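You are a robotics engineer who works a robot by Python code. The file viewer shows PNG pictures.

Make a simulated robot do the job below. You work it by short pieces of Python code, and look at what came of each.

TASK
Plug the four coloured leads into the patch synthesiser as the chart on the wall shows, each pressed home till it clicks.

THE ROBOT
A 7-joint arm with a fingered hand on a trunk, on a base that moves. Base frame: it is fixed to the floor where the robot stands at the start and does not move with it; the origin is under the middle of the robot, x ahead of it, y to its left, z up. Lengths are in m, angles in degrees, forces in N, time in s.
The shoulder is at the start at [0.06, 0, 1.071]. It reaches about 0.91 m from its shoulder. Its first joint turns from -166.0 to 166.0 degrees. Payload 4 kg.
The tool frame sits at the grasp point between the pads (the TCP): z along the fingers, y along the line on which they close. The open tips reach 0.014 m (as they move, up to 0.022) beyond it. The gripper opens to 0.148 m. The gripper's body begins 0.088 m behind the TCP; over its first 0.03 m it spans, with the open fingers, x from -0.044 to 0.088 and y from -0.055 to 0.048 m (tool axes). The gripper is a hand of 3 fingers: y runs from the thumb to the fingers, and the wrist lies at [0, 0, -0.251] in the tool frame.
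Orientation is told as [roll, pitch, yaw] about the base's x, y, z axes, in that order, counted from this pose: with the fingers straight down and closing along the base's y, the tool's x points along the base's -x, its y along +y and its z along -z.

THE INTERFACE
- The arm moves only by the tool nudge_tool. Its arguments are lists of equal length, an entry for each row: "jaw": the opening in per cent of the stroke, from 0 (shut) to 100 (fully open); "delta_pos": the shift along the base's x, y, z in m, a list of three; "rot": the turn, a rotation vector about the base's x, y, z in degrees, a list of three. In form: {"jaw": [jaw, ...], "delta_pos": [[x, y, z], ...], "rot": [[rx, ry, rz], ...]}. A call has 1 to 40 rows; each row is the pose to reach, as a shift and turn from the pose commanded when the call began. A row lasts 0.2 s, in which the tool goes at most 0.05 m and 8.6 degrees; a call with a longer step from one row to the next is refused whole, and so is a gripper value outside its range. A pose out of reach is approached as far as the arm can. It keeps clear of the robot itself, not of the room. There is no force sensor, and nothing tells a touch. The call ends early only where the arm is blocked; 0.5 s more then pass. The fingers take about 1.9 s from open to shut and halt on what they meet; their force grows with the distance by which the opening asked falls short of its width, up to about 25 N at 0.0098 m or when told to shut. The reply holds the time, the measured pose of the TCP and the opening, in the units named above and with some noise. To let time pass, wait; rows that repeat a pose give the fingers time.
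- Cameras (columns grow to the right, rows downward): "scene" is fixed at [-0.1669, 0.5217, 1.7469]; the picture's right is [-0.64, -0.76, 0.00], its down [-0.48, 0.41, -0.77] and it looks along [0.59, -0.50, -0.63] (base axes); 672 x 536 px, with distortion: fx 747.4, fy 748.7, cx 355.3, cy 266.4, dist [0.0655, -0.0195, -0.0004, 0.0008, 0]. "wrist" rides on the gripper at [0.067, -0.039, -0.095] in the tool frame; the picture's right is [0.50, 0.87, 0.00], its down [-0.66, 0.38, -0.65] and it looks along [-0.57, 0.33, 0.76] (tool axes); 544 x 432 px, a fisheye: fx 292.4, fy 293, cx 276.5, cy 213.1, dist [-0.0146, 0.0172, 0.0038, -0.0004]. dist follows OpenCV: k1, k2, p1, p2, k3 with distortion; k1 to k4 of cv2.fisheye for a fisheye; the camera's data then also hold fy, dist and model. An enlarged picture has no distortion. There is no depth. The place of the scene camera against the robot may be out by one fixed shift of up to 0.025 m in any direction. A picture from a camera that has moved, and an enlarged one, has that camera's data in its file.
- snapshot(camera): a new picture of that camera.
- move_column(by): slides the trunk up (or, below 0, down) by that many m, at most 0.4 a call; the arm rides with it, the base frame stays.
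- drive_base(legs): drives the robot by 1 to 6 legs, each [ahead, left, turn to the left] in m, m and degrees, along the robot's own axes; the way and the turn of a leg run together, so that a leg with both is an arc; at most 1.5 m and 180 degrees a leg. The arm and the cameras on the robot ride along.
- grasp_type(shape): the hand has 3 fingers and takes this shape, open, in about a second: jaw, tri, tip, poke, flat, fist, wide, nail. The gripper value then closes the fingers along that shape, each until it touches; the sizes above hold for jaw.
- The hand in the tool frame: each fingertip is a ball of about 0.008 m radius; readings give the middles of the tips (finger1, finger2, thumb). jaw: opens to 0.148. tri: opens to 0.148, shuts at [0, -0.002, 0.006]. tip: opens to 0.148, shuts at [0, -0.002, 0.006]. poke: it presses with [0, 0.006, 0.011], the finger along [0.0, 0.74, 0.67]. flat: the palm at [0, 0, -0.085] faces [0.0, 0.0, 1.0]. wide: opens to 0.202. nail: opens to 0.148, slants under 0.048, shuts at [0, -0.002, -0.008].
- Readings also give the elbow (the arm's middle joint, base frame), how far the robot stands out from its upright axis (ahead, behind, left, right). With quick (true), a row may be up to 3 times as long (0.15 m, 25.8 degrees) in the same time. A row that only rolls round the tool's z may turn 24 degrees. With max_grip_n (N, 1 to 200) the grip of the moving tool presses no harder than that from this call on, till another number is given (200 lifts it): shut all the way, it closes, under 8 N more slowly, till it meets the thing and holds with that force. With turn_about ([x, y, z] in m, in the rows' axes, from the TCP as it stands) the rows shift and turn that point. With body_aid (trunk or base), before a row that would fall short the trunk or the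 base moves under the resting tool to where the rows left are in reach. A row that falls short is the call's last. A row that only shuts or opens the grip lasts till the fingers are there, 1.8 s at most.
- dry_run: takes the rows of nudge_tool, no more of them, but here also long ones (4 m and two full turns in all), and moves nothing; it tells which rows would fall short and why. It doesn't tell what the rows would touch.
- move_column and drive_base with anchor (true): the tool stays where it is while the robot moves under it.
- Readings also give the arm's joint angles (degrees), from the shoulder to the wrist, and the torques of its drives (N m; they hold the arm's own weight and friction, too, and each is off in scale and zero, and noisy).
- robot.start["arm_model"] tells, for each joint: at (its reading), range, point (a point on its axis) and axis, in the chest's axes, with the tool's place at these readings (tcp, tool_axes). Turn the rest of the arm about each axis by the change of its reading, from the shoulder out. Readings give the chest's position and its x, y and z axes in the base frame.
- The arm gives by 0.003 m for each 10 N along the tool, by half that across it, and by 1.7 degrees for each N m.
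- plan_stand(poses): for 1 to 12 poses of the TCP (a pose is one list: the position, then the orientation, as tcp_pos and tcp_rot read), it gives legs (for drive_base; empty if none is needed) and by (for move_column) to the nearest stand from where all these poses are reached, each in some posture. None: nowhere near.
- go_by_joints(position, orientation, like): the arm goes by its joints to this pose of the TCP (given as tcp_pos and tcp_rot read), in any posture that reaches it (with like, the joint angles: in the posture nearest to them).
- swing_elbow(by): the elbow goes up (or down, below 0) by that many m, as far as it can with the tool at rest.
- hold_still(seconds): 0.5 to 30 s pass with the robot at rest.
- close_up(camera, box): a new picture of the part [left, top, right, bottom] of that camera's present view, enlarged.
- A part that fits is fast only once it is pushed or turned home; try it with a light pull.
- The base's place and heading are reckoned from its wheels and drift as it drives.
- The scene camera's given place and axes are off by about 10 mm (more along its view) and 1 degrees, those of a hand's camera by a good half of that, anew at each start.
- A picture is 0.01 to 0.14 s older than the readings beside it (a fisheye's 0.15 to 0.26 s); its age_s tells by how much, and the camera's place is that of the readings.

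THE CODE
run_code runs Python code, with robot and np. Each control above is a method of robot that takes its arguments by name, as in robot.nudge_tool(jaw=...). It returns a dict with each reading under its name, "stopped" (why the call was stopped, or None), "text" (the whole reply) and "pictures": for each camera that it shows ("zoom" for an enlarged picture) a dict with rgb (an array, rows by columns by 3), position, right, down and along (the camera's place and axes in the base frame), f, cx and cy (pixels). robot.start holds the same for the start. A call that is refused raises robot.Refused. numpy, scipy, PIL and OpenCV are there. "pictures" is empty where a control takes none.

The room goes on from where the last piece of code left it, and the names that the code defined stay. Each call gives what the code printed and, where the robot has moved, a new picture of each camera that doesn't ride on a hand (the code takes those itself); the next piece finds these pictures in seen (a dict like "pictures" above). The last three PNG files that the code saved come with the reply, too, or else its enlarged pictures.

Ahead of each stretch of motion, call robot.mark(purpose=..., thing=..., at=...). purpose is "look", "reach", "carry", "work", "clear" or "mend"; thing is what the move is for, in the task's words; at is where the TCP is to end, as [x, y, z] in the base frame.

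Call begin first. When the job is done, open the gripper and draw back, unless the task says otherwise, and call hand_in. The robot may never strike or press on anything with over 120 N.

Request:
begin()

```text
The code runs in /workdir/runs/start0.
time_s: 0.0
tcp_pos: [0.2565, -0.2196, 1.0504]
tcp_rot: [0.0, 0.0, -0.1]
width: 0.1479
shape: jaw
fingertips: [[0.0708, 0.0411, 0.0061], [-0.0713, 0.0412, 0.0059], [0.0002, -0.0821, 0.0059]]
joint angles: [1.5, -10.9, -41.6, 123.8, -8.0, 64.6, -129.1]
joint torques: [0.18, -2.82, 0.56, -6.25, 0.0, 0.0, 0.03]
elbow: [0.0238, -0.0247, 1.4059]
trunk travel left (down, up): [-0.506, 0.084]
robot x, y, heading: [0.0061, 0.0006, -0.0]
stands out: [0.341, 0.285, 0.322, 0.312]
chest position: [-0.0003, 0.0008, 1.0712]
chest axes: [[1.0, 0.0, 0.0], [0.0, 1.0, 0.0], [0.0, 0.0, 1.0]]
at 0 s; pictures: scene
```

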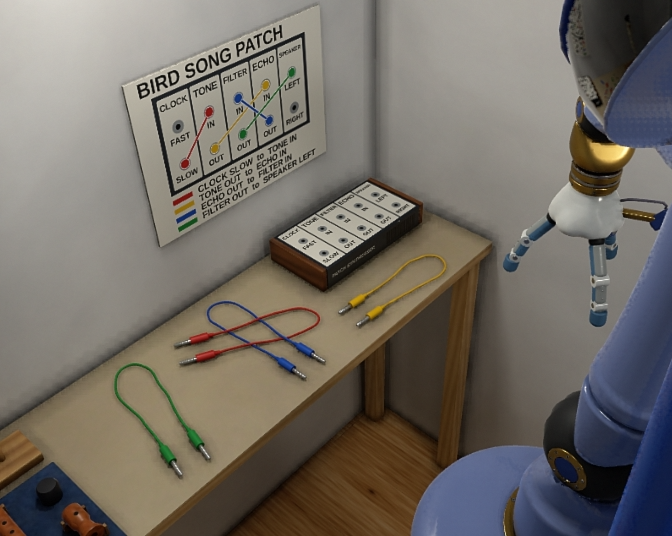

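```python
import json
print({k:v for k,v in robot.start.items() if k not in('pictures','text')})
p=robot.start['pictures']['scene']; print({k:v for k,v in p.items() if k!='rgb'})
a=robot.close_up(camera='scene',box=[115,0,345,250])
b=robot.close_up(camera='scene',box=[260,170,440,300])
c=robot.close_up(camera='scene',box=[160,280,340,400])
print({k:v for k,v in b['pictures']['zoom'].items() if k!='rgb'}, b['pictures']['zoom']['rgb'].shape)
```

```text
{'stopped': None, 'time_s': 0.0, 'tcp_pos': [0.2565, -0.2196, 1.0504], 'tcp_rot': [0.0, 0.0, -0.1], 'width': 0.1479, 'shape': 'jaw', 'fingertips': [[0.0708, 0.0411, 0.0061], [-0.0713, 0.0412, 0.0059], [0.0002, -0.0821, 0.0059]], 'joint angles': [1.5, -10.9, -41.6, 123.8, -8.0, 64.6, -129.1], 'joint torques': [0.18, -2.82, 0.56, -6.25, 0.0, 0.0, 0.03], 'elbow': [0.0238, -0.0247, 1.4059], 'trunk travel left (down, up)': [-0.506, 0.084], 'robot x, y, heading': [0.0061, 0.0006, -0.0], 'stands out': [0.341, 0.285, 0.322, 0.312], 'chest position': [-0.0003, 0.0008, 1.0712], 'chest axes': [[1.0, 0.0, 0.0], [0.0, 1.0, 0.0], [0.0, 0.0, 1.0]], 'arm_model': {'at': [1.47, -10.9, -41.56, 123.81, -7.98, 64.6, -129.06], 'range': [[-164.0, 164.0], [-84.0, 118.0], [-147.0, 147.0], [2.0, 147.0], [-164.0, 164.0], [-115.0, 115.0], [-172.0, 172.0]], 'point': [[0.06, 0.0, -0.1617], [0.06, 0.0, 0.0002], [0.0409, 0.0005, 0.0994], [0.0226, -0.0233, 0.3359], [0.104, -0.0959, 0.3242], [0.2583, -0.2211, 0.2298], [0.2583, -0.2211, 0.1598]], 'axis': [[0.0, 0.0, -1.0], [0.0256, 0.9997, 0.0], [-0.189, 0.0048, 0.982], [0.6704, 0.7313, 0.1254], [0.7013, -0.5693, -0.4289], [0.6303, 0.7764, 0.0], [0.0, 0.0, -1.0]], 'slides': [False, False, False, False, False, False, False], 'tcp': [0.2583, -0.2211, -0.0208], 'tool_axes': [[-1.0, 0.0001, 0.0], [0.0001, 1.0,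 0.0], [0.0, 0.0, -1.0]]}}
{'position': array([-0.1669,  0.5217,  1.7469]), 'right': array([-0.6445, -0.7646,  0.    ]), 'down': array([-0.484 ,  0.408 , -0.7741]), 'along': array([ 0.5919, -0.499 , -0.633 ]), 'f': 747.4, 'cx': 355.3, 'cy': 266.4, 'fy': 748.7, 'dist': array([ 0.0655, -0.0195, -0.0004,  0.0008,  0.    ]), 'model': 'radial', 'age_s': 0.104}
{'position': array([-0.1669,  0.5217,  1.7469]), 'right': array([-0.6445, -0.7646,  0.    ]), 'down': array([-0.484 ,  0.408 , -0.7741]), 'along': array([ 0.5919, -0.499 , -0.633 ]), 'f': 2792.6, 'cx': 355.7, 'cy': 385.6, 'age_s': 0.104} (538, 672, 3)
at 0 s; pictures: 002_zoom.png, 003_zoom.png, 004_zoom.png
```

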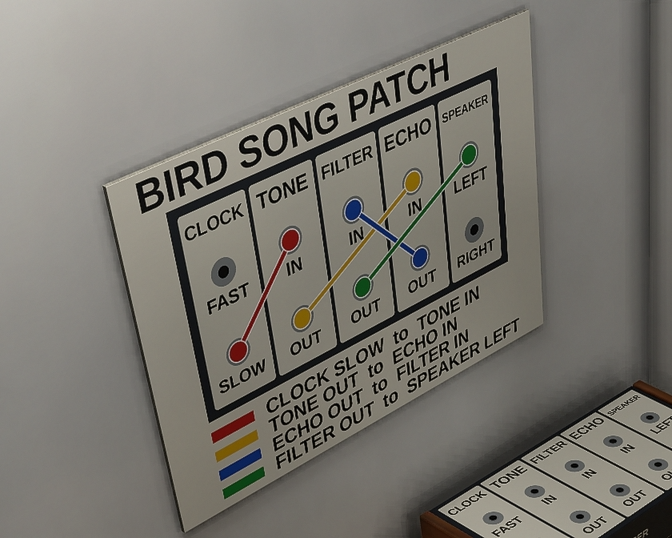

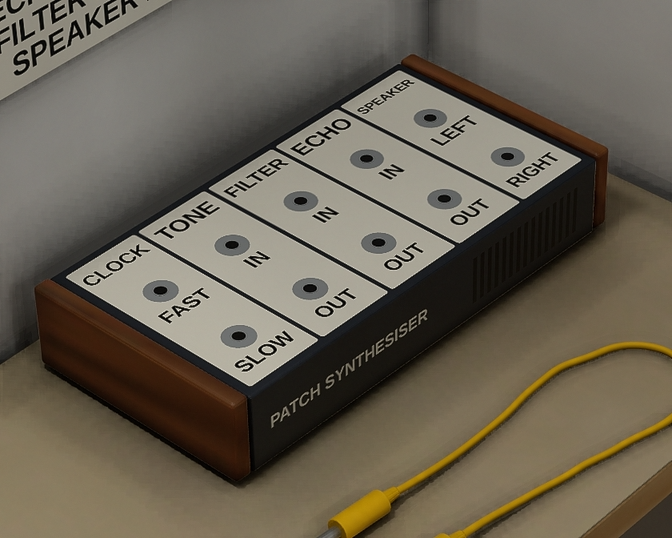

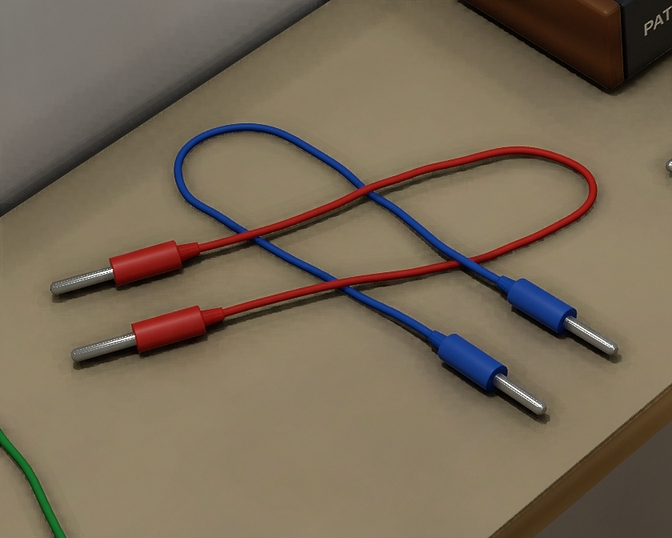

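```python
a=robot.close_up(camera='scene',box=[325,230,465,342])
b=robot.close_up(camera='scene',box=[85,350,245,490])
w=robot.snapshot(camera='wrist')
from PIL import Image
Image.fromarray(a['pictures']['zoom']['rgb']).save('a.png');Image.fromarray(b['pictures']['zoom']['rgb']).save('b.png')
Image.fromarray(w['pictures']['wrist']['rgb']).save('w.png')
print({k:v for k,v in w['pictures']['wrist'].items() if k!='rgb'})
```

```text
{'position': array([ 0.1914, -0.2596,  1.1445]), 'right': array([-5.007e-01,  8.656e-01, -1.000e-04]), 'down': array([0.6544, 0.3786, 0.6545]), 'along': array([ 0.5666,  0.3277, -0.756 ]), 'f': 292.4, 'cx': 276.5, 'cy': 213.1, 'fy': 293.0, 'dist': array([-0.0146,  0.0172,  0.0038, -0.0004]), 'model': 'fisheye', 'age_s': 0.16}
at 0 s; pictures: a.png, b.png, w.png
```

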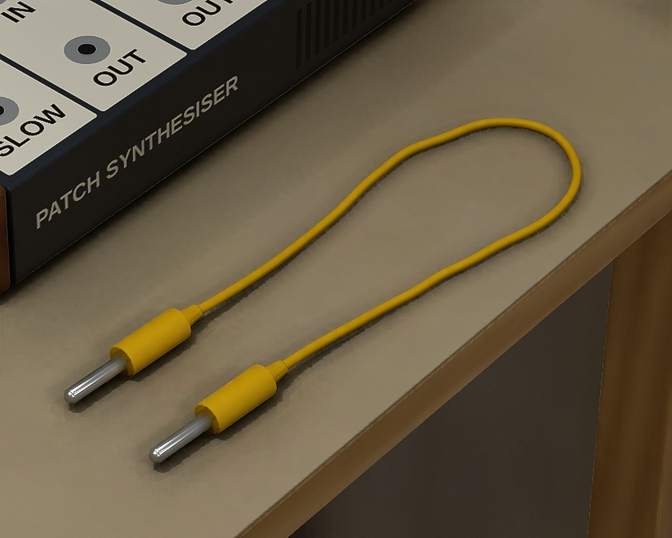

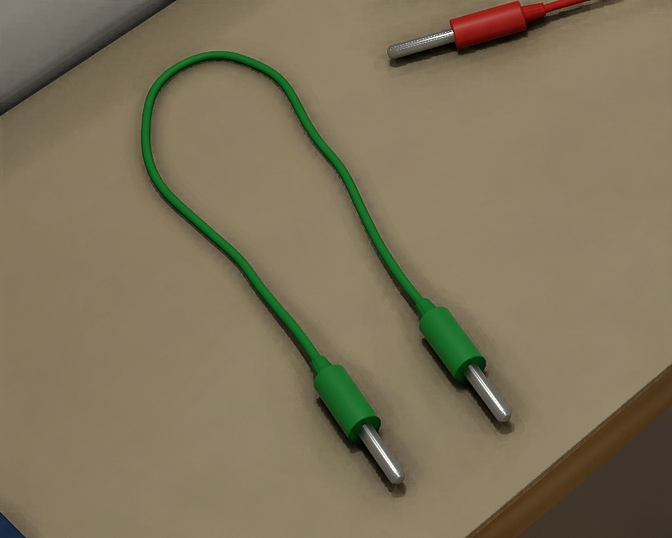

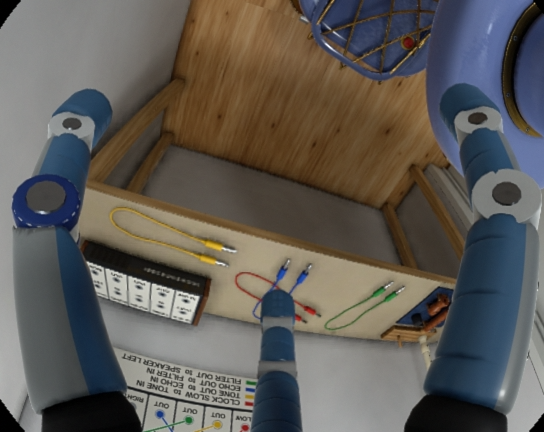

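```python
import cv2
from scipy.spatial.transform import Rotation as Rot
def ray(p,u,v):
    f=p['f'];fy=p.get('fy',f)
    K=np.array([[f,0,p['cx']],[0,fy,p['cy']],[0,0,1.]])
    m=p.get('model')
    pt=np.array([[[u,v]]],float)
    if m=='fisheye': x,y=cv2.fisheye.undistortPoints(pt,K,np.array(p['dist'],float))[0,0]
    elif m=='radial': x,y=cv2.undistortPoints(pt,K,np.array(p['dist'],float))[0,0]
    else: x,y=(u-p['cx'])/f,(v-p['cy'])/fy
    d=x*np.array(p['right'])+y*np.array(p['down'])+np.array(p['along'])
    return np.array(p['position'],float),d/np.linalg.norm(d)
def proj(p,X):
    X=np.atleast_2d(X)-np.array(p['position'])
    c=np.stack([X@p['right'],X@p['down'],X@p['along']],1)
    f=p['f'];fy=p.get('fy',f)
    K=np.array([[f,0,p['cx']],[0,fy,p['cy']],[0,0,1.]])
    m=p.get('model')
    if m=='fisheye': return cv2.fisheye.projectPoints(c[None],np.zeros(3),np.zeros(3),K,np.array(p['dist'],float))[0][0]
    if m=='radial': return cv2.projectPoints(c,np.zeros(3),np.zeros(3),K,np.array(p['dist'],float))[0][:,0]
    return np.stack([c[:,0]/c[:,2]*f+p['cx'],c[:,1]/c[:,2]*fy+p['cy']],1)
def tri(rays):
    A=np.zeros((3,3));b=np.zeros(3)
    for o,d in rays:
        M=np.eye(3)-np.outer(d,d);A+=M;b+=M@o
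    X=np.linalg.solve(A,b)
    return X,[np.linalg.norm(np.cross(X-o,d)) for o,d in rays]
def onz(p,u,v,z):
    o,d=ray(p,u,v);return o+d*(z-o[2])/d[2]
def save(p,n): Image.fromarray(p['rgb']).save(n)
def zoom(cam,box,n=None):
    z=robot.close_up(camera=cam,box=[int(round(x)) for x in box])['pictures']['zoom']
    if n: save(z,n)
    return z
def meta(p): return {k:(np.round(v,4).tolist() if isinstance(v,np.ndarray) else v) for k,v in p.items() if k!='rgb'}
W0=w['pictures']['wrist']
wz1=zoom('wrist',[80,200,245,335],'a.png')
wz2=zoom('wrist',[225,245,335,335],'b.png')
wz3=zoom('wrist',[315,265,425,350],'c.png')
for z in (wz1,wz2,wz3): print(meta(z),z['rgb'].shape)
```

```text
{'position': [0.1914, -0.2596, 1.1445], 'right': [-0.5007, 0.8656, -0.0001], 'down': [0.6544, 0.3786, 0.6545], 'along': [0.5666, 0.3277, -0.756], 'f': 722.6, 'cx': 621.9, 'cy': 98.4, 'age_s': 0.16} (544, 544, 3)
{'position': [0.1914, -0.2596, 1.1445], 'right': [-0.5007, 0.8656, -0.0001], 'down': [0.6544, 0.3786, 0.6545], 'along': [0.5666, 0.3277, -0.756], 'f': 1341.0, 'cx': 253.8, 'cy': -103.0, 'age_s': 0.16} (544, 544, 3)
{'position': [0.1914, -0.2596, 1.1445], 'right': [-0.5007, 0.8656, -0.0001], 'down': [0.6544, 0.3786, 0.6545], 'along': [0.5666, 0.3277, -0.756], 'f': 1143.3, 'cx': -153.4, 'cy': -151.9, 'age_s': 0.16} (544, 544, 3)
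at 0 s; pictures: a.png, b.png, c.png
```

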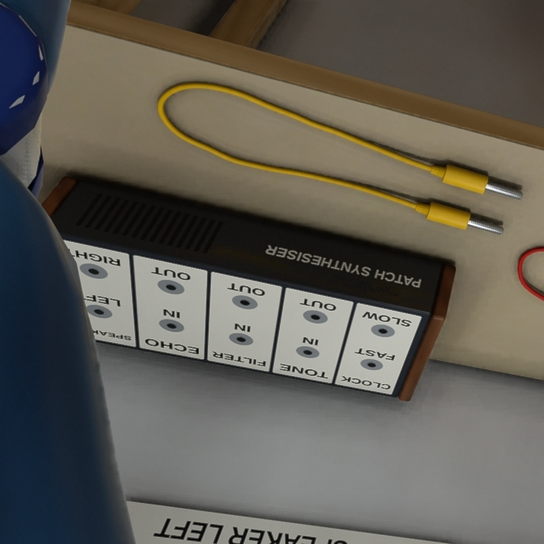

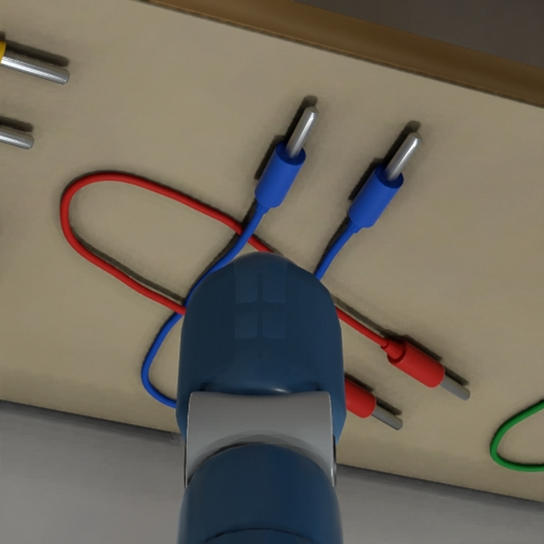

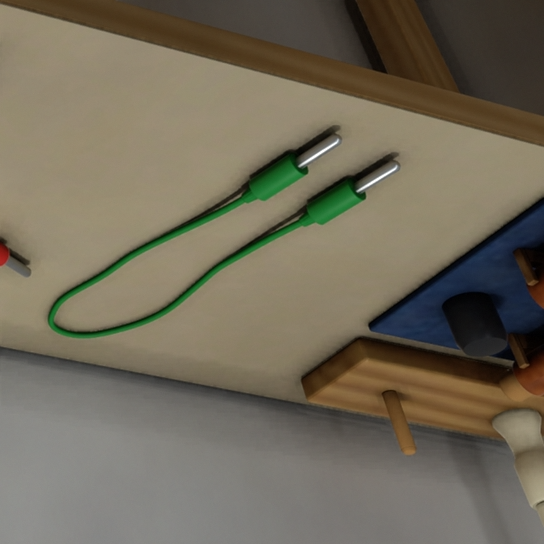

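```python
sz_s=zoom('scene',[260,170,440,300]); sz_rb=zoom('scene',[160,280,340,400]); sz_y=zoom('scene',[325,230,465,342]); sz_g=zoom('scene',[85,350,245,490])
zz=zoom('scene',[215,305,300,365],'a.png')
pairs={'FAST':(sz_s,160.5,290.5,wz1,371.5,365),'SLOW':(sz_s,238.5,336,wz1,382,331),'TIN':(sz_s,232,245,wz1,307.5,352),'TOUT':(sz_s,310,288.5,wz1,315,317),
'FIN':(sz_s,300.5,201,wz1,240.5,339),'FOUT':(sz_s,378.5,242.5,wz1,244,302),'EIN':(sz_s,367,158.5,wz1,171,325),'EOUT':(sz_s,444,198.5,wz1,170.5,287),'LEFT':(sz_s,430,118,wz1,99,311),'RIGHT':(sz_s,507.5,156.5,wz1,94,271.5),
'y1tip':(sz_y,68,399,wz1,503,229),'y2tip':(sz_y,153,458,wz1,522,193),
'b1tip':(sz_rb,616,351,wz2,313,108),'b2tip':(sz_rb,544,411,wz2,419,134),'r1tip':(sz_rb,52,290,wz2,402,425),'r2tip':(sz_rb,73,356,wz2,469,395),
'g1tip':(sz_g,507,419,wz3,341,138),'g2tip':(sz_g,400,481,wz3,398,164)}
for k,(p,u,v,q,s,t) in pairs.items():
    X,e=tri([ray(p,u,v),ray(q,s,t)]);print(k,X.round(4),np.round(e,4))
```

```text
FAST [ 0.8027 -0.1598  0.8344] [0.0099 0.0099]
SLOW [ 0.7458 -0.1683  0.8342] [0.0093 0.0093]
TIN [ 0.8091 -0.2129  0.8349] [0.0105 0.0105]
TOUT [ 0.7513 -0.2209  0.8355] [0.01 0.01]
FIN [ 0.8157 -0.266   0.8356] [0.0111 0.0111]
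FOUT [ 0.7577 -0.2739  0.8363] [0.0108 0.0108]
EIN [ 0.8217 -0.3188  0.8365] [0.012 0.012]
EOUT [ 0.7636 -0.326   0.8377] [0.0115 0.0115]
LEFT [ 0.8279 -0.3709  0.8375] [0.0127 0.0127]
RIGHT [ 0.7686 -0.3774  0.8395] [0.0122 0.0122]
y1tip [ 0.6342 -0.1167  0.7866] [0.008 0.008]
y2tip [ 0.5879 -0.1214  0.7865] [0.0077 0.0077]
b1tip [ 0.5577 -0.0228  0.7837] [0.0062 0.0062]
b2tip [0.5497 0.0253 0.7834] [0.0061 0.0061]
r1tip [0.7623 0.1601 0.783 ] [0.0074 0.0074]
r2tip [0.7185 0.1736 0.7823] [0.0073 0.0073]
g1tip [0.5163 0.2362 0.7806] [0.0051 0.0051]
g2tip [0.519  0.2836 0.7795] [0.005 0.005]
at 0 s; pictures: a.png
```

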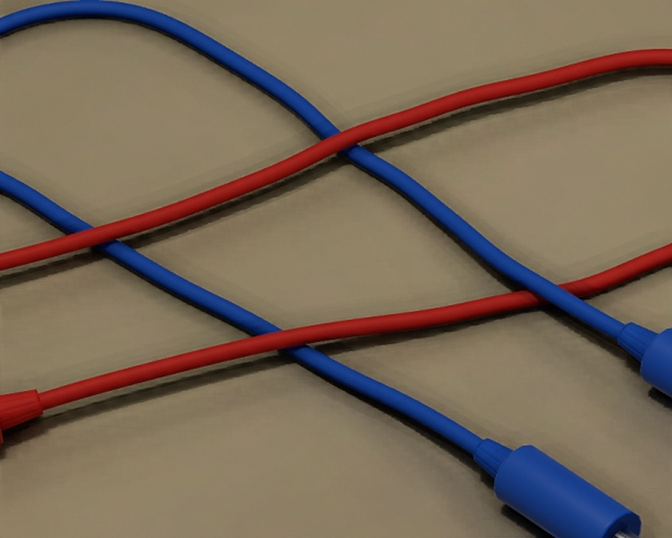

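```python
zh=zoom('scene',[490,170,672,340],'a.png')
z1=zoom('wrist',[0,70,160,250],'b.png')
z2=zoom('scene',[495,215,570,280],'c.png')
```

```text
at 0 s; pictures: a.png, b.png, c.png
```

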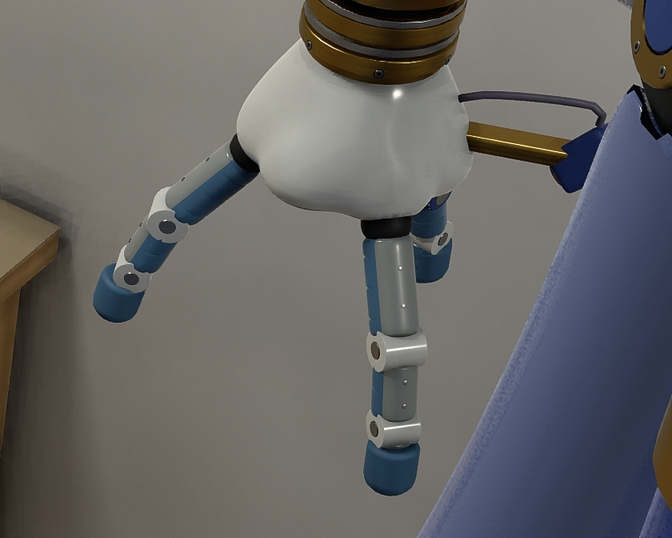

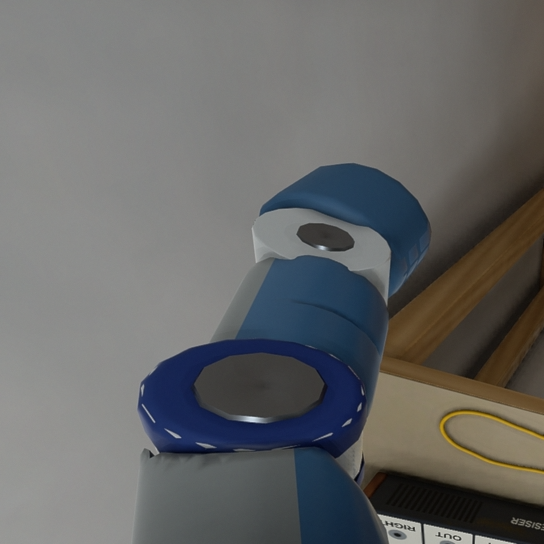

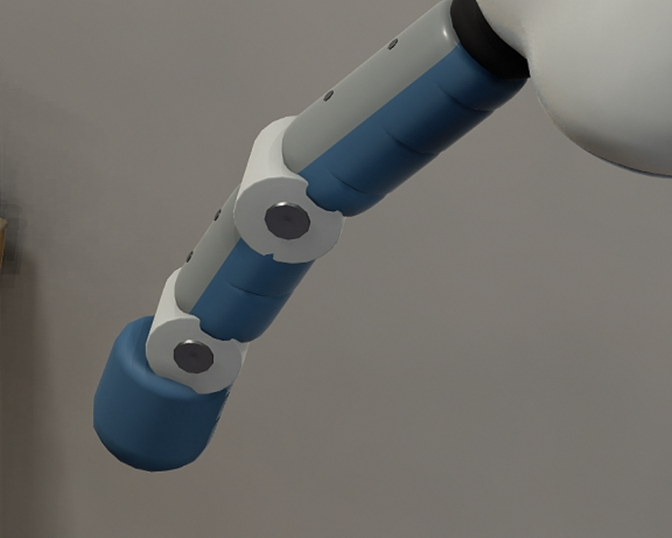

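```python
S0=robot.start['pictures']['scene']
zt=0.775
for n,(u,v) in {'tabFR':(493,243),'tabFL':(152,533),'tabBL':(0,430),'tabBmid':(200,297),'tabBmid2':(268,255),'tabR':(425,210)}.items(): print(n,onz(S0,u,v,zt).round(3))
for n,(u,v) in {'floorcorner':(366,412),'wallR':(425,462),'wallB':(222,535),'legF':(448,466),'legB':(374,418),'basefront':(412,520)}.items(): print(n,onz(S0,u,v,0).round(3))
for n,(u,v) in {'floorcornerA':(173,146),'wallR':(190,0),'B2':(380,208),'legF':(180,82),'legB':(166,135),'legLF':(415,168),'legLB':(388,206)}.items(): print('W',n,onz(W0,u,v,0).round(3))
for n,pts in {'y1':[(68,399),(122,361),(182,322),(203,309)],'y2':[(153,458),(207,419),(268,379),(288,366)]}.items():
    P=np.array([onz(sz_y,u,v,0.785) for u,v in pts]);print(n,P.round(4),np.linalg.norm(np.diff(P,axis=0),axis=1))
for n,pts in {'r1':[(50,290),(112,273),(180,255),(200,248)],'r2':[(71,357),(135,339),(203,320),(224,313)],'b1':[(618,353),(568,322),(515,292),(498,282)],'b2':[(546,413),(497,380),(446,347),(431,337)]}.items():
    P=np.array([onz(sz_rb,u,v,0.785) for u,v in pts]);print(n,P.round(4),np.linalg.norm(np.diff(P,axis=0),axis=1))
for n,pts in {'g1':[(508,421),(471,368),(433,317),(422,299)],'g2':[(402,484),(365,428),(328,375),(317,357)]}.items():
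    P=np.array([onz(sz_g,u,v,0.785) for u,v in pts]);print(n,P.round(4),np.linalg.norm(np.diff(P,axis=0),axis=1))
zp=zoom('scene',[330,285,400,335],'a.png');print(meta(zp))
zs=zoom('scene',[290,225,360,275],'b.png');print(meta(zs))
def Rtool(rpy): return Rot.from_euler('xyz',rpy,degrees=True).as_matrix()@np.diag([-1.,1,-1])
st=robot.start;R0=Rtool(st['tcp_rot'])
tips=np.array(st['tcp_pos'])+np.array(st['fingertips'])@R0.T
print(tips,proj(zh,tips),proj(W0,tips))
```

```text
tabFR [ 0.613 -0.519  0.775]
tabFL [0.472 0.361 0.775]
tabBL [0.793 0.457 0.775]
tabBmid [0.865 0.048 0.775]
tabBmid2 [ 0.888 -0.129  0.775]
tabR [ 0.794 -0.494  0.775]
floorcorner [ 0.923 -0.439  0.   ]
wallR [ 0.684 -0.449  0.   ]
wallB [0.86  0.101 0.   ]
legF [ 0.634 -0.489  0.   ]
legB [ 0.891 -0.442  0.   ]
basefront [ 0.577 -0.298  0.   ]
W floorcornerA [ 0.936 -0.374  0.   ]
W wallR [ 0.316 -0.554  0.   ]
W B2 [0.742 0.696 0.   ]
W legF [ 0.638 -0.452  0.   ]
W legB [ 0.897 -0.423  0.   ]
W legLF [0.451 0.682 0.   ]
W legLB [0.708 0.727 0.   ]
y1 [[ 0.6457 -0.1234  0.785 ]
 [ 0.649  -0.1539  0.785 ]
 [ 0.6514 -0.1873  0.785 ]
 [ 0.6519 -0.1989  0.785 ]] [0.03061267 0.03349988 0.01164921]
y2 [[ 0.5987 -0.1274  0.785 ]
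 [ 0.6018 -0.1577  0.785 ]
 [ 0.6037 -0.1912  0.785 ]
 [ 0.6043 -0.2024  0.785 ]] [0.030449   0.03359255 0.01115307]
r1 [[0.7709 0.1578 0.785 ]
 [0.7618 0.1291 0.785 ]
 [0.7512 0.0974 0.785 ]
 [0.7491 0.0874 0.785 ]] [0.03009757 0.03336652 0.01024659]
r2 [[0.7257 0.1722 0.785 ]
 [0.7165 0.1433 0.785 ]
 [0.7065 0.1122 0.785 ]
 [0.704  0.1021 0.785 ]] [0.03035235 0.03268667 0.01040278]
b1 [[ 0.5627 -0.0252  0.785 ]
 [ 0.5938 -0.0195  0.785 ]
 [ 0.6259 -0.0122  0.785 ]
 [ 0.6366 -0.01    0.785 ]] [0.03155205 0.03299101 0.01091305]
b2 [[0.5545 0.0234 0.785 ]
 [0.5855 0.0284 0.785 ]
 [0.6178 0.0343 0.785 ]
 [0.6276 0.0359 0.785 ]] [0.0313621  0.03286303 0.00995686]
g1 [[0.5183 0.2364 0.785 ]
 [0.5503 0.2342 0.785 ]
 [0.5829 0.2327 0.785 ]
 [0.594  0.2314 0.785 ]] [0.03211284 0.03256589 0.01117614]
g2 [[0.5195 0.2839 0.785 ]
 [0.5522 0.2818 0.785 ]
 [0.5847 0.2804 0.785 ]
 [0.5956 0.2794 0.785 ]] [0.0327465  0.03258044 0.01094493]
{'position': [-0.1669, 0.5217, 1.7469], 'right': [-0.6445, -0.7646, 0.0], 'down': [-0.484, 0.408, -0.7741], 'along': [0.5919, -0.499, -0.633], 'f': 7178.1, 'cx': 242.5, 'cy': -149.0, 'age_s': 0.104}
{'position': [-0.1669, 0.5217, 1.7469], 'right': [-0.6445, -0.7646, 0.0], 'down': [-0.484, 0.408, -0.7741], 'along': [0.5919, -0.499, -0.633], 'f': 7178.1, 'cx': 626.6, 'cy': 426.0, 'age_s': 0.104}
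[[ 0.18577184 -0.17837649  1.0443    ]
 [ 0.3278718  -0.1785245   1.0445    ]
 [ 0.25615671 -0.30169953  1.0445    ]] [[354.78366779 512.09017794]
 [ 98.46721239 345.27595324]
 [391.88746037 311.1894481 ]] [[455.77911255 118.49838473]
 [279.43418653 299.44913355]
 [104.77482002 115.60378475]]
at 0 s; pictures: a.png, b.png
```

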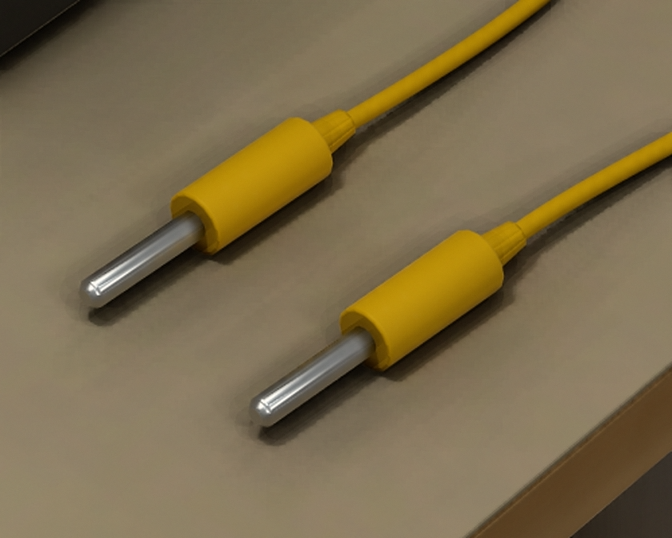

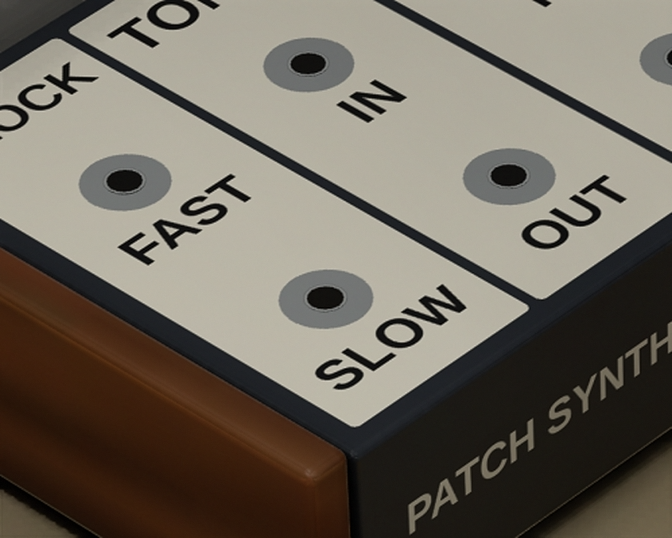

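```python
for z in (0.2,0.3,0.7,0.8,0.87,0.95):
    print(z,[onz(S0,u,v,z).round(3)[:2].tolist() for u,v in [(412,520),(440,475),(500,447)]],[onz(W0,u,v,z).round(3)[:2].tolist() for u,v in [(427,80),(440,150),(460,180),(385,80),(312,30)]])
def rpy_of(R): return Rot.from_matrix(R@np.diag([-1.,1,-1])).as_euler('xyz',degrees=True)
TOP=np.array([np.cos(np.radians(30)),np.sin(np.radians(30)),0])  # finger1 direction in tool frame
def frame_from(zw,ew,top=TOP):
    zw=zw/np.linalg.norm(zw);ew=ew-zw*(ew@zw);ew/=np.linalg.norm(ew)
    A=np.stack([top,np.cross([0,0,1.],top),[0,0,1.]],1);B=np.stack([ew,np.cross(zw,ew),zw],1)
    return B@A.T
UP=np.array([0,0,1.])
def pickR(a,t,top=TOP):
    a=np.array([a[0],a[1],0.]);a/=np.linalg.norm(a);t=np.radians(t)
    return frame_from(a*np.sin(t)-UP*np.cos(t),a*np.cos(t)+UP*np.sin(t),top)
def insR(az,th,top=TOP):
    h=np.array([np.cos(np.radians(az)),np.sin(np.radians(az)),0]);th=np.radians(th)
    return frame_from(h*np.sin(th)-UP*np.cos(th),-h*np.cos(th)-UP*np.sin(th),top)
poses=[[0.755,0.11,0.79,*rpy_of(pickR([0.31,0.95],45))],[0.62,-0.013,0.79,*rpy_of(pickR([-1,-0.2],45))],[0.575,0.233,0.79,*rpy_of(pickR([-1,0.05],45))],[0.603,-0.18,0.79,*rpy_of(pickR([-0.1,1],45))],
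[0.828,-0.371,0.86,*rpy_of(insR(9,30))],[0.746,-0.168,0.86,*rpy_of(insR(9,30))]]
print(np.round(poses,2))
r=robot.plan_stand(poses=[[float(x) for x in p] for p in poses]);print(r['text'])
z1=zoom('wrist',[290,0,544,200],'b.png')
```

```text
0.2 [[0.492, -0.204], [0.536, -0.34], [0.498, -0.514]] [[0.108, 0.297], [0.279, 0.552], [0.319, 0.762], [0.206, 0.17], [0.206, -0.126]]
0.3 [[0.45, -0.157], [0.491, -0.284], [0.455, -0.447]] [[0.117, 0.238], [0.27, 0.466], [0.306, 0.654], [0.205, 0.124], [0.204, -0.14]]
0.7 [[0.279, 0.03], [0.309, -0.061], [0.283, -0.179]] [[0.152, 0.002], [0.233, 0.122], [0.251, 0.221], [0.198, -0.058], [0.198, -0.197]]
0.8 [[0.237, 0.077], [0.263, -0.006], [0.24, -0.112]] [[0.161, -0.057], [0.223, 0.036], [0.238, 0.113], [0.197, -0.103], [0.197, -0.211]]
0.87 [[0.207, 0.11], [0.232, 0.033], [0.21, -0.066]] [[0.167, -0.098], [0.217, -0.024], [0.229, 0.037], [0.196, -0.135], [0.196, -0.221]]
0.95 [[0.173, 0.148], [0.195, 0.078], [0.176, -0.012]] [[0.174, -0.145], [0.209, -0.092], [0.218, -0.049], [0.194, -0.171], [0.194, -0.232]]
[[ 7.600e-01  1.100e-01  7.900e-01  2.657e+01  3.776e+01 -6.884e+01]
 [ 6.200e-01 -1.000e-02  7.900e-01  2.657e+01  3.776e+01  5.054e+01]
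 [ 5.700e-01  2.300e-01  7.900e-01  2.657e+01  3.776e+01  3.637e+01]
 [ 6.000e-01 -1.800e-01  7.900e-01  2.657e+01  3.776e+01 -4.506e+01]
 [ 8.300e-01 -3.700e-01  8.600e-01 -1.610e+01 -2.566e+01  4.269e+01]
 [ 7.500e-01 -1.700e-01  8.600e-01 -1.610e+01 -2.566e+01  4.269e+01]]
legs: [[0.3, 0.0, 0.0]]
by: 0.0
at 0 s; pictures: scene, b.png
```

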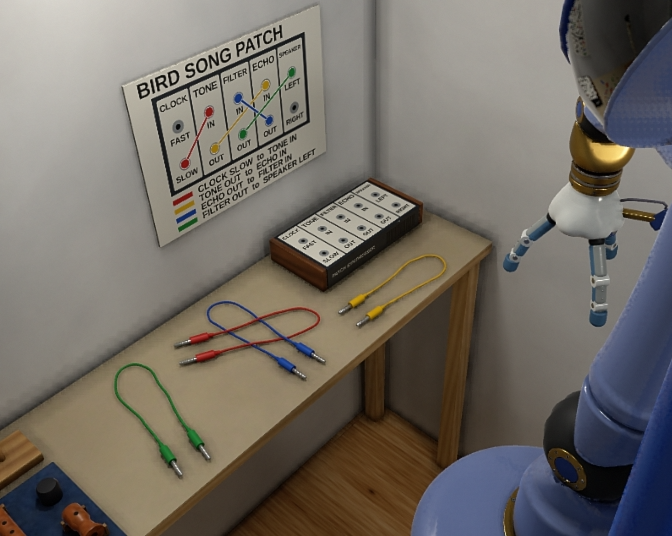

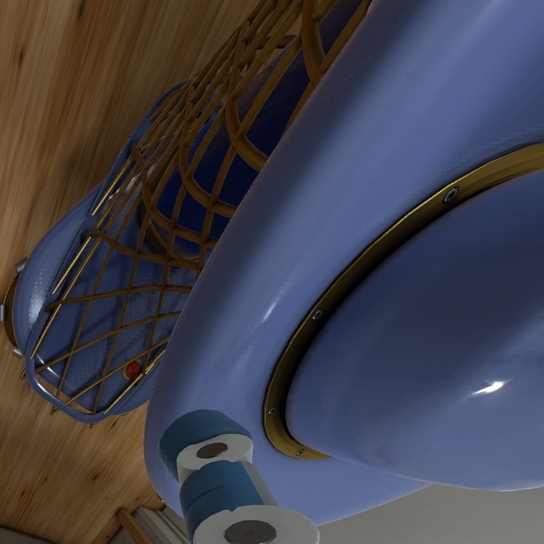

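```python
AM=robot.start['arm_model']
q0=np.array(AM['at']);PT=np.array(AM['point']);AX=np.array(AM['axis']);RNG=np.array(AM['range'])
T0=np.array(AM['tcp']);RT0=np.array(AM['tool_axes']).T
def fk(q):
    R=np.eye(3);t=np.zeros(3);P=[];A=[]
    for i in range(7):
        p=R@PT[i]+t;a=R@AX[i];a/=np.linalg.norm(a);P.append(p);A.append(a)
        Ri=Rot.from_rotvec(a*np.radians(q[i]-q0[i])).as_matrix()
        R=Ri@R;t=Ri@(t-p)+p
    return R@T0+t,R@RT0,np.array(P),np.array(A)
def ik_track(q,p1,R1,chest,n=40):
    p0,R0_,_,_=fk(q);p1=np.array(p1)-chest
    rv=Rot.from_matrix(R1@R0_.T).as_rotvec();q=q.copy();worst=0
    for s in np.linspace(0,1,n+1)[1:]:
        pt=p0+(p1-p0)*s;Rt=Rot.from_rotvec(rv*s).as_matrix()@R0_
        for it in range(8):
            p,R,P,A=fk(q)
            e=np.r_[pt-p,0.3*Rot.from_matrix(Rt@R.T).as_rotvec()]
            J=np.vstack([np.cross(A,p-P).T,0.3*A.T])
            Ji=J.T@np.linalg.inv(J@J.T+1e-5*np.eye(6))
            g=np.array([np.cross(A[i],P[3]-P[i])[2] if i<3 else 0 for i in range(7)])*0.3
            mid=RNG.mean(1);hw=(RNG[:,1]-RNG[:,0])/2;g-=0.1*((q-mid)/hw)**7
            q=np.clip(q+np.degrees(Ji@e+(np.eye(7)-Ji@J)@g*0.2),RNG[:,0],RNG[:,1])
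        p,R,P,A=fk(q);worst=max(worst,np.linalg.norm(pt-p))
    return q,worst,P[3]+chest,P[5]+chest
np.set_printoptions(suppress=True,precision=4,linewidth=160)
for base in ([0.25,-0.05],[0.25,-0.12]):
  for nm,top in (('f1',TOP),('th',np.array([0,-1.,0]))):
    chest=np.array([base[0],base[1],1.071]);q=q0.copy();print(base,nm)
    seq=[('r1',[0.755,0.11,0.79],pickR([0.31,0.95],45,top)),('B2',[0.81,-0.21,0.87],insR(9,30,top)),('b1',[0.62,-0.013,0.79],pickR([-1,-0.2],45,top)),('B3',[0.815,-0.266,0.87],insR(9,30,top)),
     ('y',[0.603,-0.18,0.79],pickR([-0.1,1],45,top)),('B4',[0.82,-0.32,0.87],insR(9,30,top)),('g',[0.575,0.233,0.79],pickR([-1,0.05],45,top)),('B5',[0.828,-0.371,0.87],insR(9,30,top)),('F1',[0.746,-0.168,0.87],insR(9,30,top))]
    for n,p,R in seq:
        q,e,el,wr=ik_track(q,p,R,chest);print(' ',n,q.round(0),round(e,4),el.round(2),wr.round(2))
```

```text
[0.25, -0.05] f1
  r1 [ -1.  48.  -2. 118.  92.  44. -99.] 0.0 [ 0.58 -0.05  1.27] [ 0.7  -0.06  0.97]
  B2 [  49.   35.   29.  115.    9.    9. -166.] 0.0 [ 0.47 -0.21  1.33] [ 0.69 -0.23  1.09]
  b1 [  -0.   56.   11.   95.  -10.   75. -114.] 0.0 [ 0.61 -0.04  1.23] [0.79 0.02 0.97]
  B3 [  61.   42.   38.  108.  -16.   15. -150.] 0.0 [ 0.45 -0.26  1.3 ] [ 0.69 -0.29  1.09]
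  y [ 54.  52.  12. 108.  21.  59. -97.] 0.0 [ 0.48 -0.28  1.25] [ 0.62 -0.36  0.97]
  B4 [  65.   47.   40.   99.  -15.   21. -157.] 0.0 [ 0.44 -0.28  1.28] [ 0.7  -0.34  1.09]
  g [-17.  61.  22.  87.   7.  72. -87.] 0.0 [0.6  0.05 1.2 ] [0.75 0.22 0.97]
  B5 [  67.   52.   40.   89.  -14.   28. -162.] 0.0 [ 0.44 -0.3   1.26] [ 0.7  -0.39  1.09]
  F1 [  57.   29.   37.  131.  -34.    0. -122.] 0.0 [ 0.43 -0.2   1.35] [ 0.62 -0.19  1.09]
[0.25, -0.05] th
  r1 [-146.  -57. -141.  118. -116.  -15. -146.] 0.0278 [ 0.57 -0.2   1.23] [ 0.7  -0.06  0.97]
  B2 [-126.  -38. -145.  112. -164.  -14. -172.] 0.0999 [ 0.46 -0.22  1.32] [ 0.7  -0.24  1.09]
  b1 [-164.  -55. -147.   88. -164.  -88. -172.] 0.2173 [ 0.6  -0.11  1.24] [0.83 0.   1.05]
  B3 [-120.  -44. -141.  101. -164.  -25. -172.] 0.0977 [ 0.46 -0.26  1.3 ] [ 0.71 -0.3   1.1 ]
  y [-114.  -54. -147.  108. -164.  -57. -146.] 0.0801 [ 0.45 -0.31  1.24] [ 0.65 -0.33  0.99]
  B4 [-117.  -50. -140.   87. -164.  -37. -172.] 0.091 [ 0.46 -0.28  1.27] [ 0.73 -0.37  1.11]
  g [-164.  -62. -147.   89. -164.  -70. -144.] 0.1365 [ 0.61 -0.12  1.2 ] [0.82 0.01 0.98]
  B5 [-118.  -56. -142.   72. -164.  -50. -172.] 0.151 [ 0.47 -0.3   1.24] [ 0.74 -0.43  1.12]
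  F1 [-123.  -29. -143.  131. -164.   -0. -172.] 0.0364 [ 0.43 -0.2   1.35] [ 0.62 -0.19  1.09]
[0.25, -0.12] f1
  r1 [ -8.  48.   1. 117. 101.  40. -99.] 0.0 [ 0.58 -0.08  1.27] [ 0.7  -0.06  0.97]
  B2 [  37.   32.   25.  120.   13.    4. -161.] 0.0 [ 0.48 -0.23  1.34] [ 0.69 -0.23  1.09]
  b1 [ -10.   58.    8.   91.   -2.   77. -112.] 0.0 [ 0.61 -0.06  1.22] [0.79 0.02 0.97]
  B3 [  50.   36.   33.  115.  -11.    8. -145.] 0.0 [ 0.47 -0.28  1.32] [ 0.69 -0.29  1.09]
  y [ 49.  49.  13. 118.  28.  51. -98.] 0.0 [ 0.5  -0.32  1.27] [ 0.62 -0.36  0.97]
  B4 [  58.   41.   36.  109.  -12.   14. -151.] 0.0 [ 0.46 -0.31  1.31] [ 0.7  -0.34  1.09]
  g [-26.  66.  20.  74.  11.  76. -83.] 0.0 [0.59 0.03 1.18] [0.75 0.22 0.97]
  B5 [  61.   45.   37.  100.  -11.   19. -158.] 0.0 [ 0.45 -0.34  1.29] [ 0.7  -0.39  1.09]
  F1 [  33.   23.   23.  135.  -26.   -5. -116.] 0.0 [ 0.46 -0.2   1.37] [ 0.62 -0.19  1.09]
[0.25, -0.12] th
  r1 [-154.  -59. -139.  117.  -91.  -10. -165.] 0.0486 [ 0.59 -0.23  1.22] [ 0.7  -0.06  0.97]
  B2 [-141.  -32. -147.  118. -164.   -9. -172.] 0.1237 [ 0.48 -0.23  1.34] [ 0.7  -0.2   1.11]
  b1 [-164.  -58. -147.   84. -164.  -87. -168.] 0.1662 [ 0.6  -0.18  1.23] [ 0.85 -0.07  1.04]
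  B3 [-130.  -37. -147.  112. -164.  -12. -172.] 0.0953 [ 0.47 -0.28  1.32] [ 0.7  -0.29  1.09]
  y [-118.  -52. -147.  118. -164.  -47. -144.] 0.0417 [ 0.46 -0.36  1.25] [ 0.64 -0.34  0.98]
  B4 [-122.  -42. -143.  103. -164.  -22. -172.] 0.09 [ 0.46 -0.32  1.3 ] [ 0.72 -0.35  1.1 ]
  g [-164.  -65. -146.   85. -164.  -70. -139.] 0.191 [ 0.62 -0.19  1.19] [ 0.83 -0.06  0.98]
  B5 [-119.  -48. -141.   90. -164.  -34. -172.] 0.1488 [ 0.46 -0.34  1.27] [ 0.73 -0.42  1.11]
  F1 [-144.  -24. -147.  134. -164.    2. -172.] 0.0473 [ 0.45 -0.2   1.37] [ 0.63 -0.16  1.1 ]
at 0 s; pictures: none, as the robot has not moved
```

```python
for chest in ([0.21,-0.02,1.071],[0.21,-0.02,1.0],[0.23,0.0,1.0],[0.19,-0.05,1.02]):
    chest=np.array(chest);q=q0.copy();print(chest);top=TOP;h=0
    seq=[('r1',[0.755,0.11,0.79],pickR([0.31,0.95],45,top)),('B2',[0.81,-0.21,0.87],insR(h,30,top)),('b1',[0.62,-0.013,0.79],pickR([-1,-0.2],45,top)),('B3',[0.815,-0.266,0.87],insR(h,30,top)),
     ('y',[0.603,-0.18,0.79],pickR([-0.1,1],45,top)),('B4',[0.82,-0.32,0.87],insR(h,30,top)),('g',[0.575,0.233,0.79],pickR([-1,0.05],45,top)),('B5',[0.828,-0.371,0.94],insR(h,30,top)),('F1',[0.746,-0.168,0.87],insR(h,30,top)),('F1up',[0.746,-0.168,0.93],insR(h,30,top))]
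    for n,p,R in seq:
        q,e,el,wr=ik_track(q,p,R,chest,n=25);print(' ',n,q.round(0),round(e,4),el.round(2),wr.round(2))
```

```text
[ 0.21  -0.02   1.071]
  r1 [  0.  51.  -6. 109.  85.  48. -91.] 0.0 [ 0.55 -0.03  1.26] [ 0.7  -0.06  0.97]
  B2 [  36.   37.   14.  106.   22.   11. -167.] 0.0 [ 0.46 -0.15  1.32] [ 0.68 -0.21  1.09]
  b1 [  -3.   60.    3.   85.   -7.   80. -122.] 0.0 [ 0.58 -0.    1.21] [0.79 0.02 0.97]
  B3 [  50.   43.   26.   98.   -6.   16. -149.] 0.0 [ 0.45 -0.2   1.29] [ 0.69 -0.27  1.09]
  y [ 50.  56.   8.  96.  23.  67. -95.] 0.0 [ 0.47 -0.24  1.23] [ 0.62 -0.36  0.97]
  B4 [  55.   48.   28.   90.   -7.   22. -154.] 0.0 [ 0.44 -0.23  1.27] [ 0.69 -0.32  1.09]
  g [-15.  63.  19.  81.   6.  77. -91.] 0.0 [0.57 0.07 1.19] [0.75 0.22 0.97]
  B5 [  55.   46.   26.   76.    0.   36. -160.] 0.0 [ 0.44 -0.23  1.28] [ 0.7  -0.37  1.16]
  F1 [  45.   31.   26.  123.  -17.    2. -128.] 0.0 [ 0.42 -0.15  1.34] [ 0.62 -0.17  1.09]
  F1up [  58.   25.   41.  121.  -22.   12. -123.] 0.0 [ 0.38 -0.15  1.36] [ 0.62 -0.17  1.15]
[ 0.21 -0.02  1.  ]
  r1 [ -4.  41. -11. 111.  79.  52. -81.] 0.0 [ 0.52 -0.01  1.23] [ 0.7  -0.06  0.97]
  B2 [  29.   29.    5.  104.   27.   22. -167.] 0.0 [ 0.44 -0.11  1.28] [ 0.68 -0.21  1.09]
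  b1 [  -2.   51.    3.   88.   -7.   87. -123.] 0.0 [ 0.55 -0.01  1.18] [0.79 0.02 0.97]
  B3 [  48.   35.   24.   96.    4.   25. -154.] 0.0 [ 0.43 -0.17  1.26] [ 0.69 -0.27  1.09]
  y [ 48.  46.   6.  98.  25.  74. -94.] 0.0 [ 0.45 -0.22  1.21] [ 0.62 -0.36  0.97]
  B4 [  54.   41.   27.   88.   -0.   30. -156.] 0.0 [ 0.43 -0.21  1.23] [ 0.69 -0.32  1.09]
  g [-13.  55.  22.  83.   6.  82. -88.] 0.0 [0.55 0.06 1.17] [0.75 0.22 0.97]
  B5 [  52.   41.   22.   71.    5.   46. -161.] 0.0 [ 0.43 -0.21  1.23] [ 0.7  -0.37  1.16]
  F1 [  55.   22.   38.  121.   -9.   13. -135.] 0.0 [ 0.38 -0.13  1.3 ] [ 0.62 -0.17  1.09]
  F1up [  68.   18.   52.  117.  -10.   24. -133.] 0.0 [ 0.34 -0.13  1.31] [ 0.62 -0.17  1.15]
[0.23 0.   1.  ]
  r1 [ -2.  39. -12. 115.  79.  53. -85.] 0.0 [0.53 0.   1.24] [ 0.7  -0.06  0.97]
  B2 [  34.   28.    8.  106.   27.   22. -171.] 0.0 [ 0.45 -0.1   1.28] [ 0.68 -0.21  1.09]
  b1 [   1.   48.    5.   94.   -9.   83. -123.] 0.0 [ 0.57 -0.    1.2 ] [0.79 0.02 0.97]
  B3 [  54.   35.   27.   98.    3.   25. -157.] 0.0 [ 0.43 -0.17  1.26] [ 0.69 -0.27  1.09]
  y [ 52.  46.   7.  98.  22.  74. -95.] 0.0 [ 0.46 -0.21  1.21] [ 0.62 -0.36  0.97]
  B4 [  59.   41.   30.   89.   -2.   31. -158.] 0.0 [ 0.43 -0.2   1.24] [ 0.69 -0.32  1.09]
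  g [ -9.  52.  24.  91.   5.  79. -88.] 0.0 [0.57 0.06 1.18] [0.75 0.22 0.97]
  B5 [  57.   41.   25.   72.    4.   46. -163.] 0.0 [ 0.44 -0.2   1.23] [ 0.7  -0.37  1.16]
  F1 [  65.   23.   44.  123.  -11.   13. -137.] 0.0 [ 0.38 -0.13  1.3 ] [ 0.62 -0.17  1.09]
  F1up [  79.   19.   61.  119.  -12.   24. -135.] 0.0 [ 0.34 -0.12  1.31] [ 0.62 -0.17  1.15]
[ 0.19 -0.05  1.02]
  r1 [ -5.  45.  -8. 107.  81.  49. -80.] 0.0 [ 0.51 -0.03  1.23] [ 0.7  -0.06  0.97]
  B2 [  24.   32.    5.  103.   24.   19. -162.] 0.0 [ 0.44 -0.13  1.29] [ 0.68 -0.21  1.09]
  b1 [  -6.   56.    2.   80.   -4.   88. -121.] 0.0 [ 0.55 -0.02  1.18] [0.79 0.02 0.97]
  B3 [  42.   37.   21.   96.    2.   22. -149.] 0.0 [ 0.43 -0.19  1.27] [ 0.69 -0.27  1.09]
  y [ 44.  48.   6.  99.  28.  70. -93.] 0.0 [ 0.45 -0.24  1.22] [ 0.62 -0.36  0.97]
  B4 [  48.   42.   24.   88.   -0.   27. -152.] 0.0 [ 0.43 -0.22  1.25] [ 0.69 -0.32  1.09]
  g [-18.  61.  19.  73.   8.  86. -88.] 0.0 [0.54 0.06 1.15] [0.75 0.22 0.97]
  B5 [  47.   41.   20.   74.    5.   42. -158.] 0.0 [ 0.43 -0.22  1.25] [ 0.7  -0.37  1.16]
  F1 [  41.   24.   27.  120.  -10.   10. -129.] 0.0 [ 0.39 -0.15  1.31] [ 0.62 -0.17  1.09]
  F1up [  52.   19.   40.  117.  -11.   20. -127.] 0.0 [ 0.35 -0.14  1.33] [ 0.62 -0.17  1.15]
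at 0 s; pictures: none, as the robot has not moved
```

```python
LOG=[]
def rd(r,full=False):
    global ST
    ST=r
    print('t',r['time_s'],'stop',r['stopped'],'tcp',r['tcp_pos'],r['tcp_rot'],'w',r['width'],'q',r['joint angles'],'tips',r['fingertips'])
    if full: print(r['text'])
    return r
robot.mark(purpose='reach',thing='red lead',at=[0.46,-0.25,0.99])
r=rd(robot.drive_base(legs=[[0.205,-0.03,0]]))
r=rd(robot.move_column(by=-0.06),True)
s=robot.snapshot(camera='wrist');W1=s['pictures']['wrist'];save(W1,'w.png');print(meta(W1));print(s.keys())
```

```text
t 2.2 stop None tcp [0.4628, -0.252, 1.0507] [0.0, 0.0, -0.2] w 0.1479 q [1.5, -10.9, -41.6, 123.8, -8.0, 64.6, -129.1] tips [[0.0708, 0.0411, 0.0061], [-0.0713, 0.0412, 0.0059], [0.0002, -0.0821, 0.0059]]
t 3.5 stop None tcp [0.4637, -0.2516, 0.9893] [0.0, 0.0, -0.2] w 0.1479 q [1.7, -11.0, -41.4, 123.8, -8.0, 64.7, -129.1] tips [[0.0708, 0.0411, 0.0061], [-0.0713, 0.0412, 0.0059], [0.0002, -0.0821, 0.0059]]
time_s: 3.5
tcp_pos: [0.4637, -0.2516, 0.9893]
tcp_rot: [0.0, 0.0, -0.2]
width: 0.1479
shape: jaw
fingertips: [[0.0708, 0.0411, 0.0061], [-0.0713, 0.0412, 0.0059], [0.0002, -0.0821, 0.0059]]
joint angles: [1.7, -11.0, -41.4, 123.8, -8.0, 64.7, -129.1]
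joint torques: [0.02, -2.54, 0.46, -5.74, 0.08, -0.06, -0.01]
elbow: [0.2252, -0.0523, 1.3474]
trunk travel left (down, up): [-0.446, 0.144]
robot x, y, heading: [0.2064, -0.0309, -0.1]
stands out: [0.341, 0.34, 0.322, 0.312]
chest position: [0.2054, -0.0308, 1.0106]
chest axes: [[1.0, -0.001, 0.0], [0.001, 1.0, 0.0], [0.0, 0.0, 1.0]]
{'position': [0.3947, -0.2909, 1.0856], 'right': [-0.4991, 0.8666, 0.0005], 'down': [0.6556, 0.3772, 0.6542], 'along': [0.5667, 0.3268, -0.7563], 'f': 292.4, 'cx': 276.5, 'cy': 213.1, 'fy': 293.0, 'dist': [-0.0146, 0.0172, 0.0038, -0.0004], 'model': 'fisheye', 'age_s': 0.164}
dict_keys(['stopped', 'text', 'taken', 'pictures'])
at 4 s; pictures: scene, w.png
```

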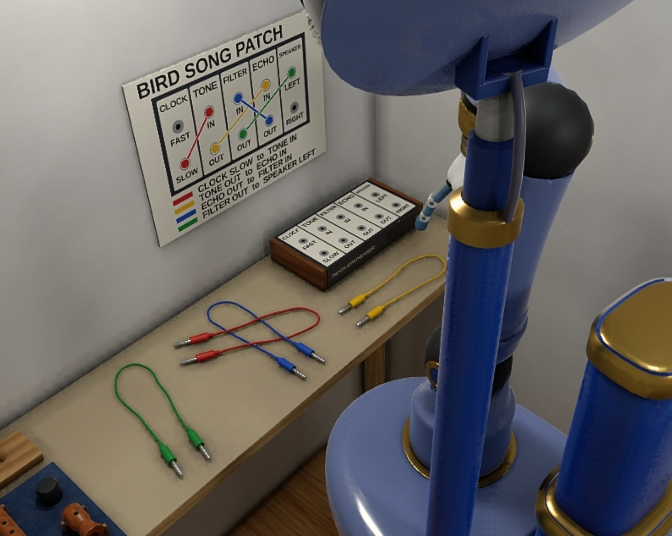

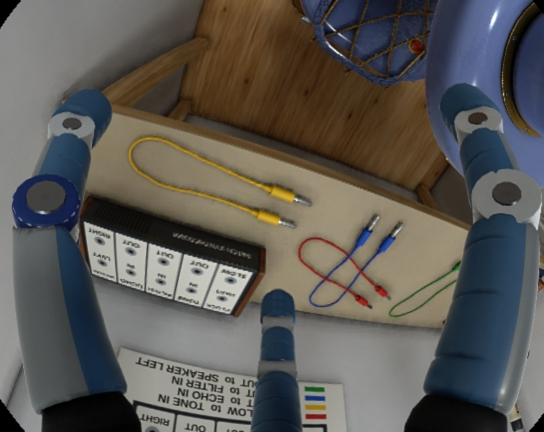

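```python
print(s['text'],s['taken'])
for i in range(4):
    s=robot.snapshot(camera='wrist');print(meta(s['pictures']['wrist']))
wa=zoom('wrist',[80,215,170,305],'a.png');wb=zoom('wrist',[160,235,250,325],'b.png');print(meta(wa),meta(wb))
wc=zoom('wrist',[295,205,410,320],'c.png');print(meta(wc))
```

```text
taken 
{'position': [0.3947, -0.2909, 1.0856], 'right': [-0.4991, 0.8666, 0.0005], 'down': [0.6556, 0.3772, 0.6542], 'along': [0.5667, 0.3268, -0.7563], 'f': 292.4, 'cx': 276.5, 'cy': 213.1, 'fy': 293.0, 'dist': [-0.0146, 0.0172, 0.0038, -0.0004], 'model': 'fisheye', 'age_s': 0.164}
{'position': [0.3947, -0.2909, 1.0856], 'right': [-0.4991, 0.8666, 0.0005], 'down': [0.6556, 0.3772, 0.6542], 'along': [0.5667, 0.3268, -0.7563], 'f': 292.4, 'cx': 276.5, 'cy': 213.1, 'fy': 293.0, 'dist': [-0.0146, 0.0172, 0.0038, -0.0004], 'model': 'fisheye', 'age_s': 0.164}
{'position': [0.3947, -0.2909, 1.0856], 'right': [-0.4991, 0.8666, 0.0005], 'down': [0.6556, 0.3772, 0.6542], 'along': [0.5667, 0.3268, -0.7563], 'f': 292.4, 'cx': 276.5, 'cy': 213.1, 'fy': 293.0, 'dist': [-0.0146, 0.0172, 0.0038, -0.0004], 'model': 'fisheye', 'age_s': 0.164}
{'position': [0.3947, -0.2909, 1.0856], 'right': [-0.4991, 0.8666, 0.0005], 'down': [0.6556, 0.3772, 0.6542], 'along': [0.5667, 0.3268, -0.7563], 'f': 292.4, 'cx': 276.5, 'cy': 213.1, 'fy': 293.0, 'dist': [-0.0146, 0.0172, 0.0038, -0.0004], 'model': 'fisheye', 'age_s': 0.164}
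{'position': [0.3947, -0.2909, 1.0856], 'right': [-0.4991, 0.8666, 0.0005], 'down': [0.6556, 0.3772, 0.6542], 'along': [0.5667, 0.3268, -0.7563], 'f': 1206.8, 'cx': 1004.8, 'cy': 33.2, 'age_s': 0.164} {'position': [0.3947, -0.2909, 1.0856], 'right': [-0.4991, 0.8666, 0.0005], 'down': [0.6556, 0.3772, 0.6542], 'along': [0.5667, 0.3268, -0.7563], 'f': 1533.5, 'cx': 683.5, 'cy': -113.6, 'age_s': 0.164}
{'position': [0.3947, -0.2909, 1.0856], 'right': [-0.4991, 0.8666, 0.0005], 'down': [0.6556, 0.3772, 0.6542], 'along': [0.5667, 0.3268, -0.7563], 'f': 1194.9, 'cx': -76.0, 'cy': 41.9, 'age_s': 0.164}
at 4 s; pictures: a.png, b.png, c.png
```

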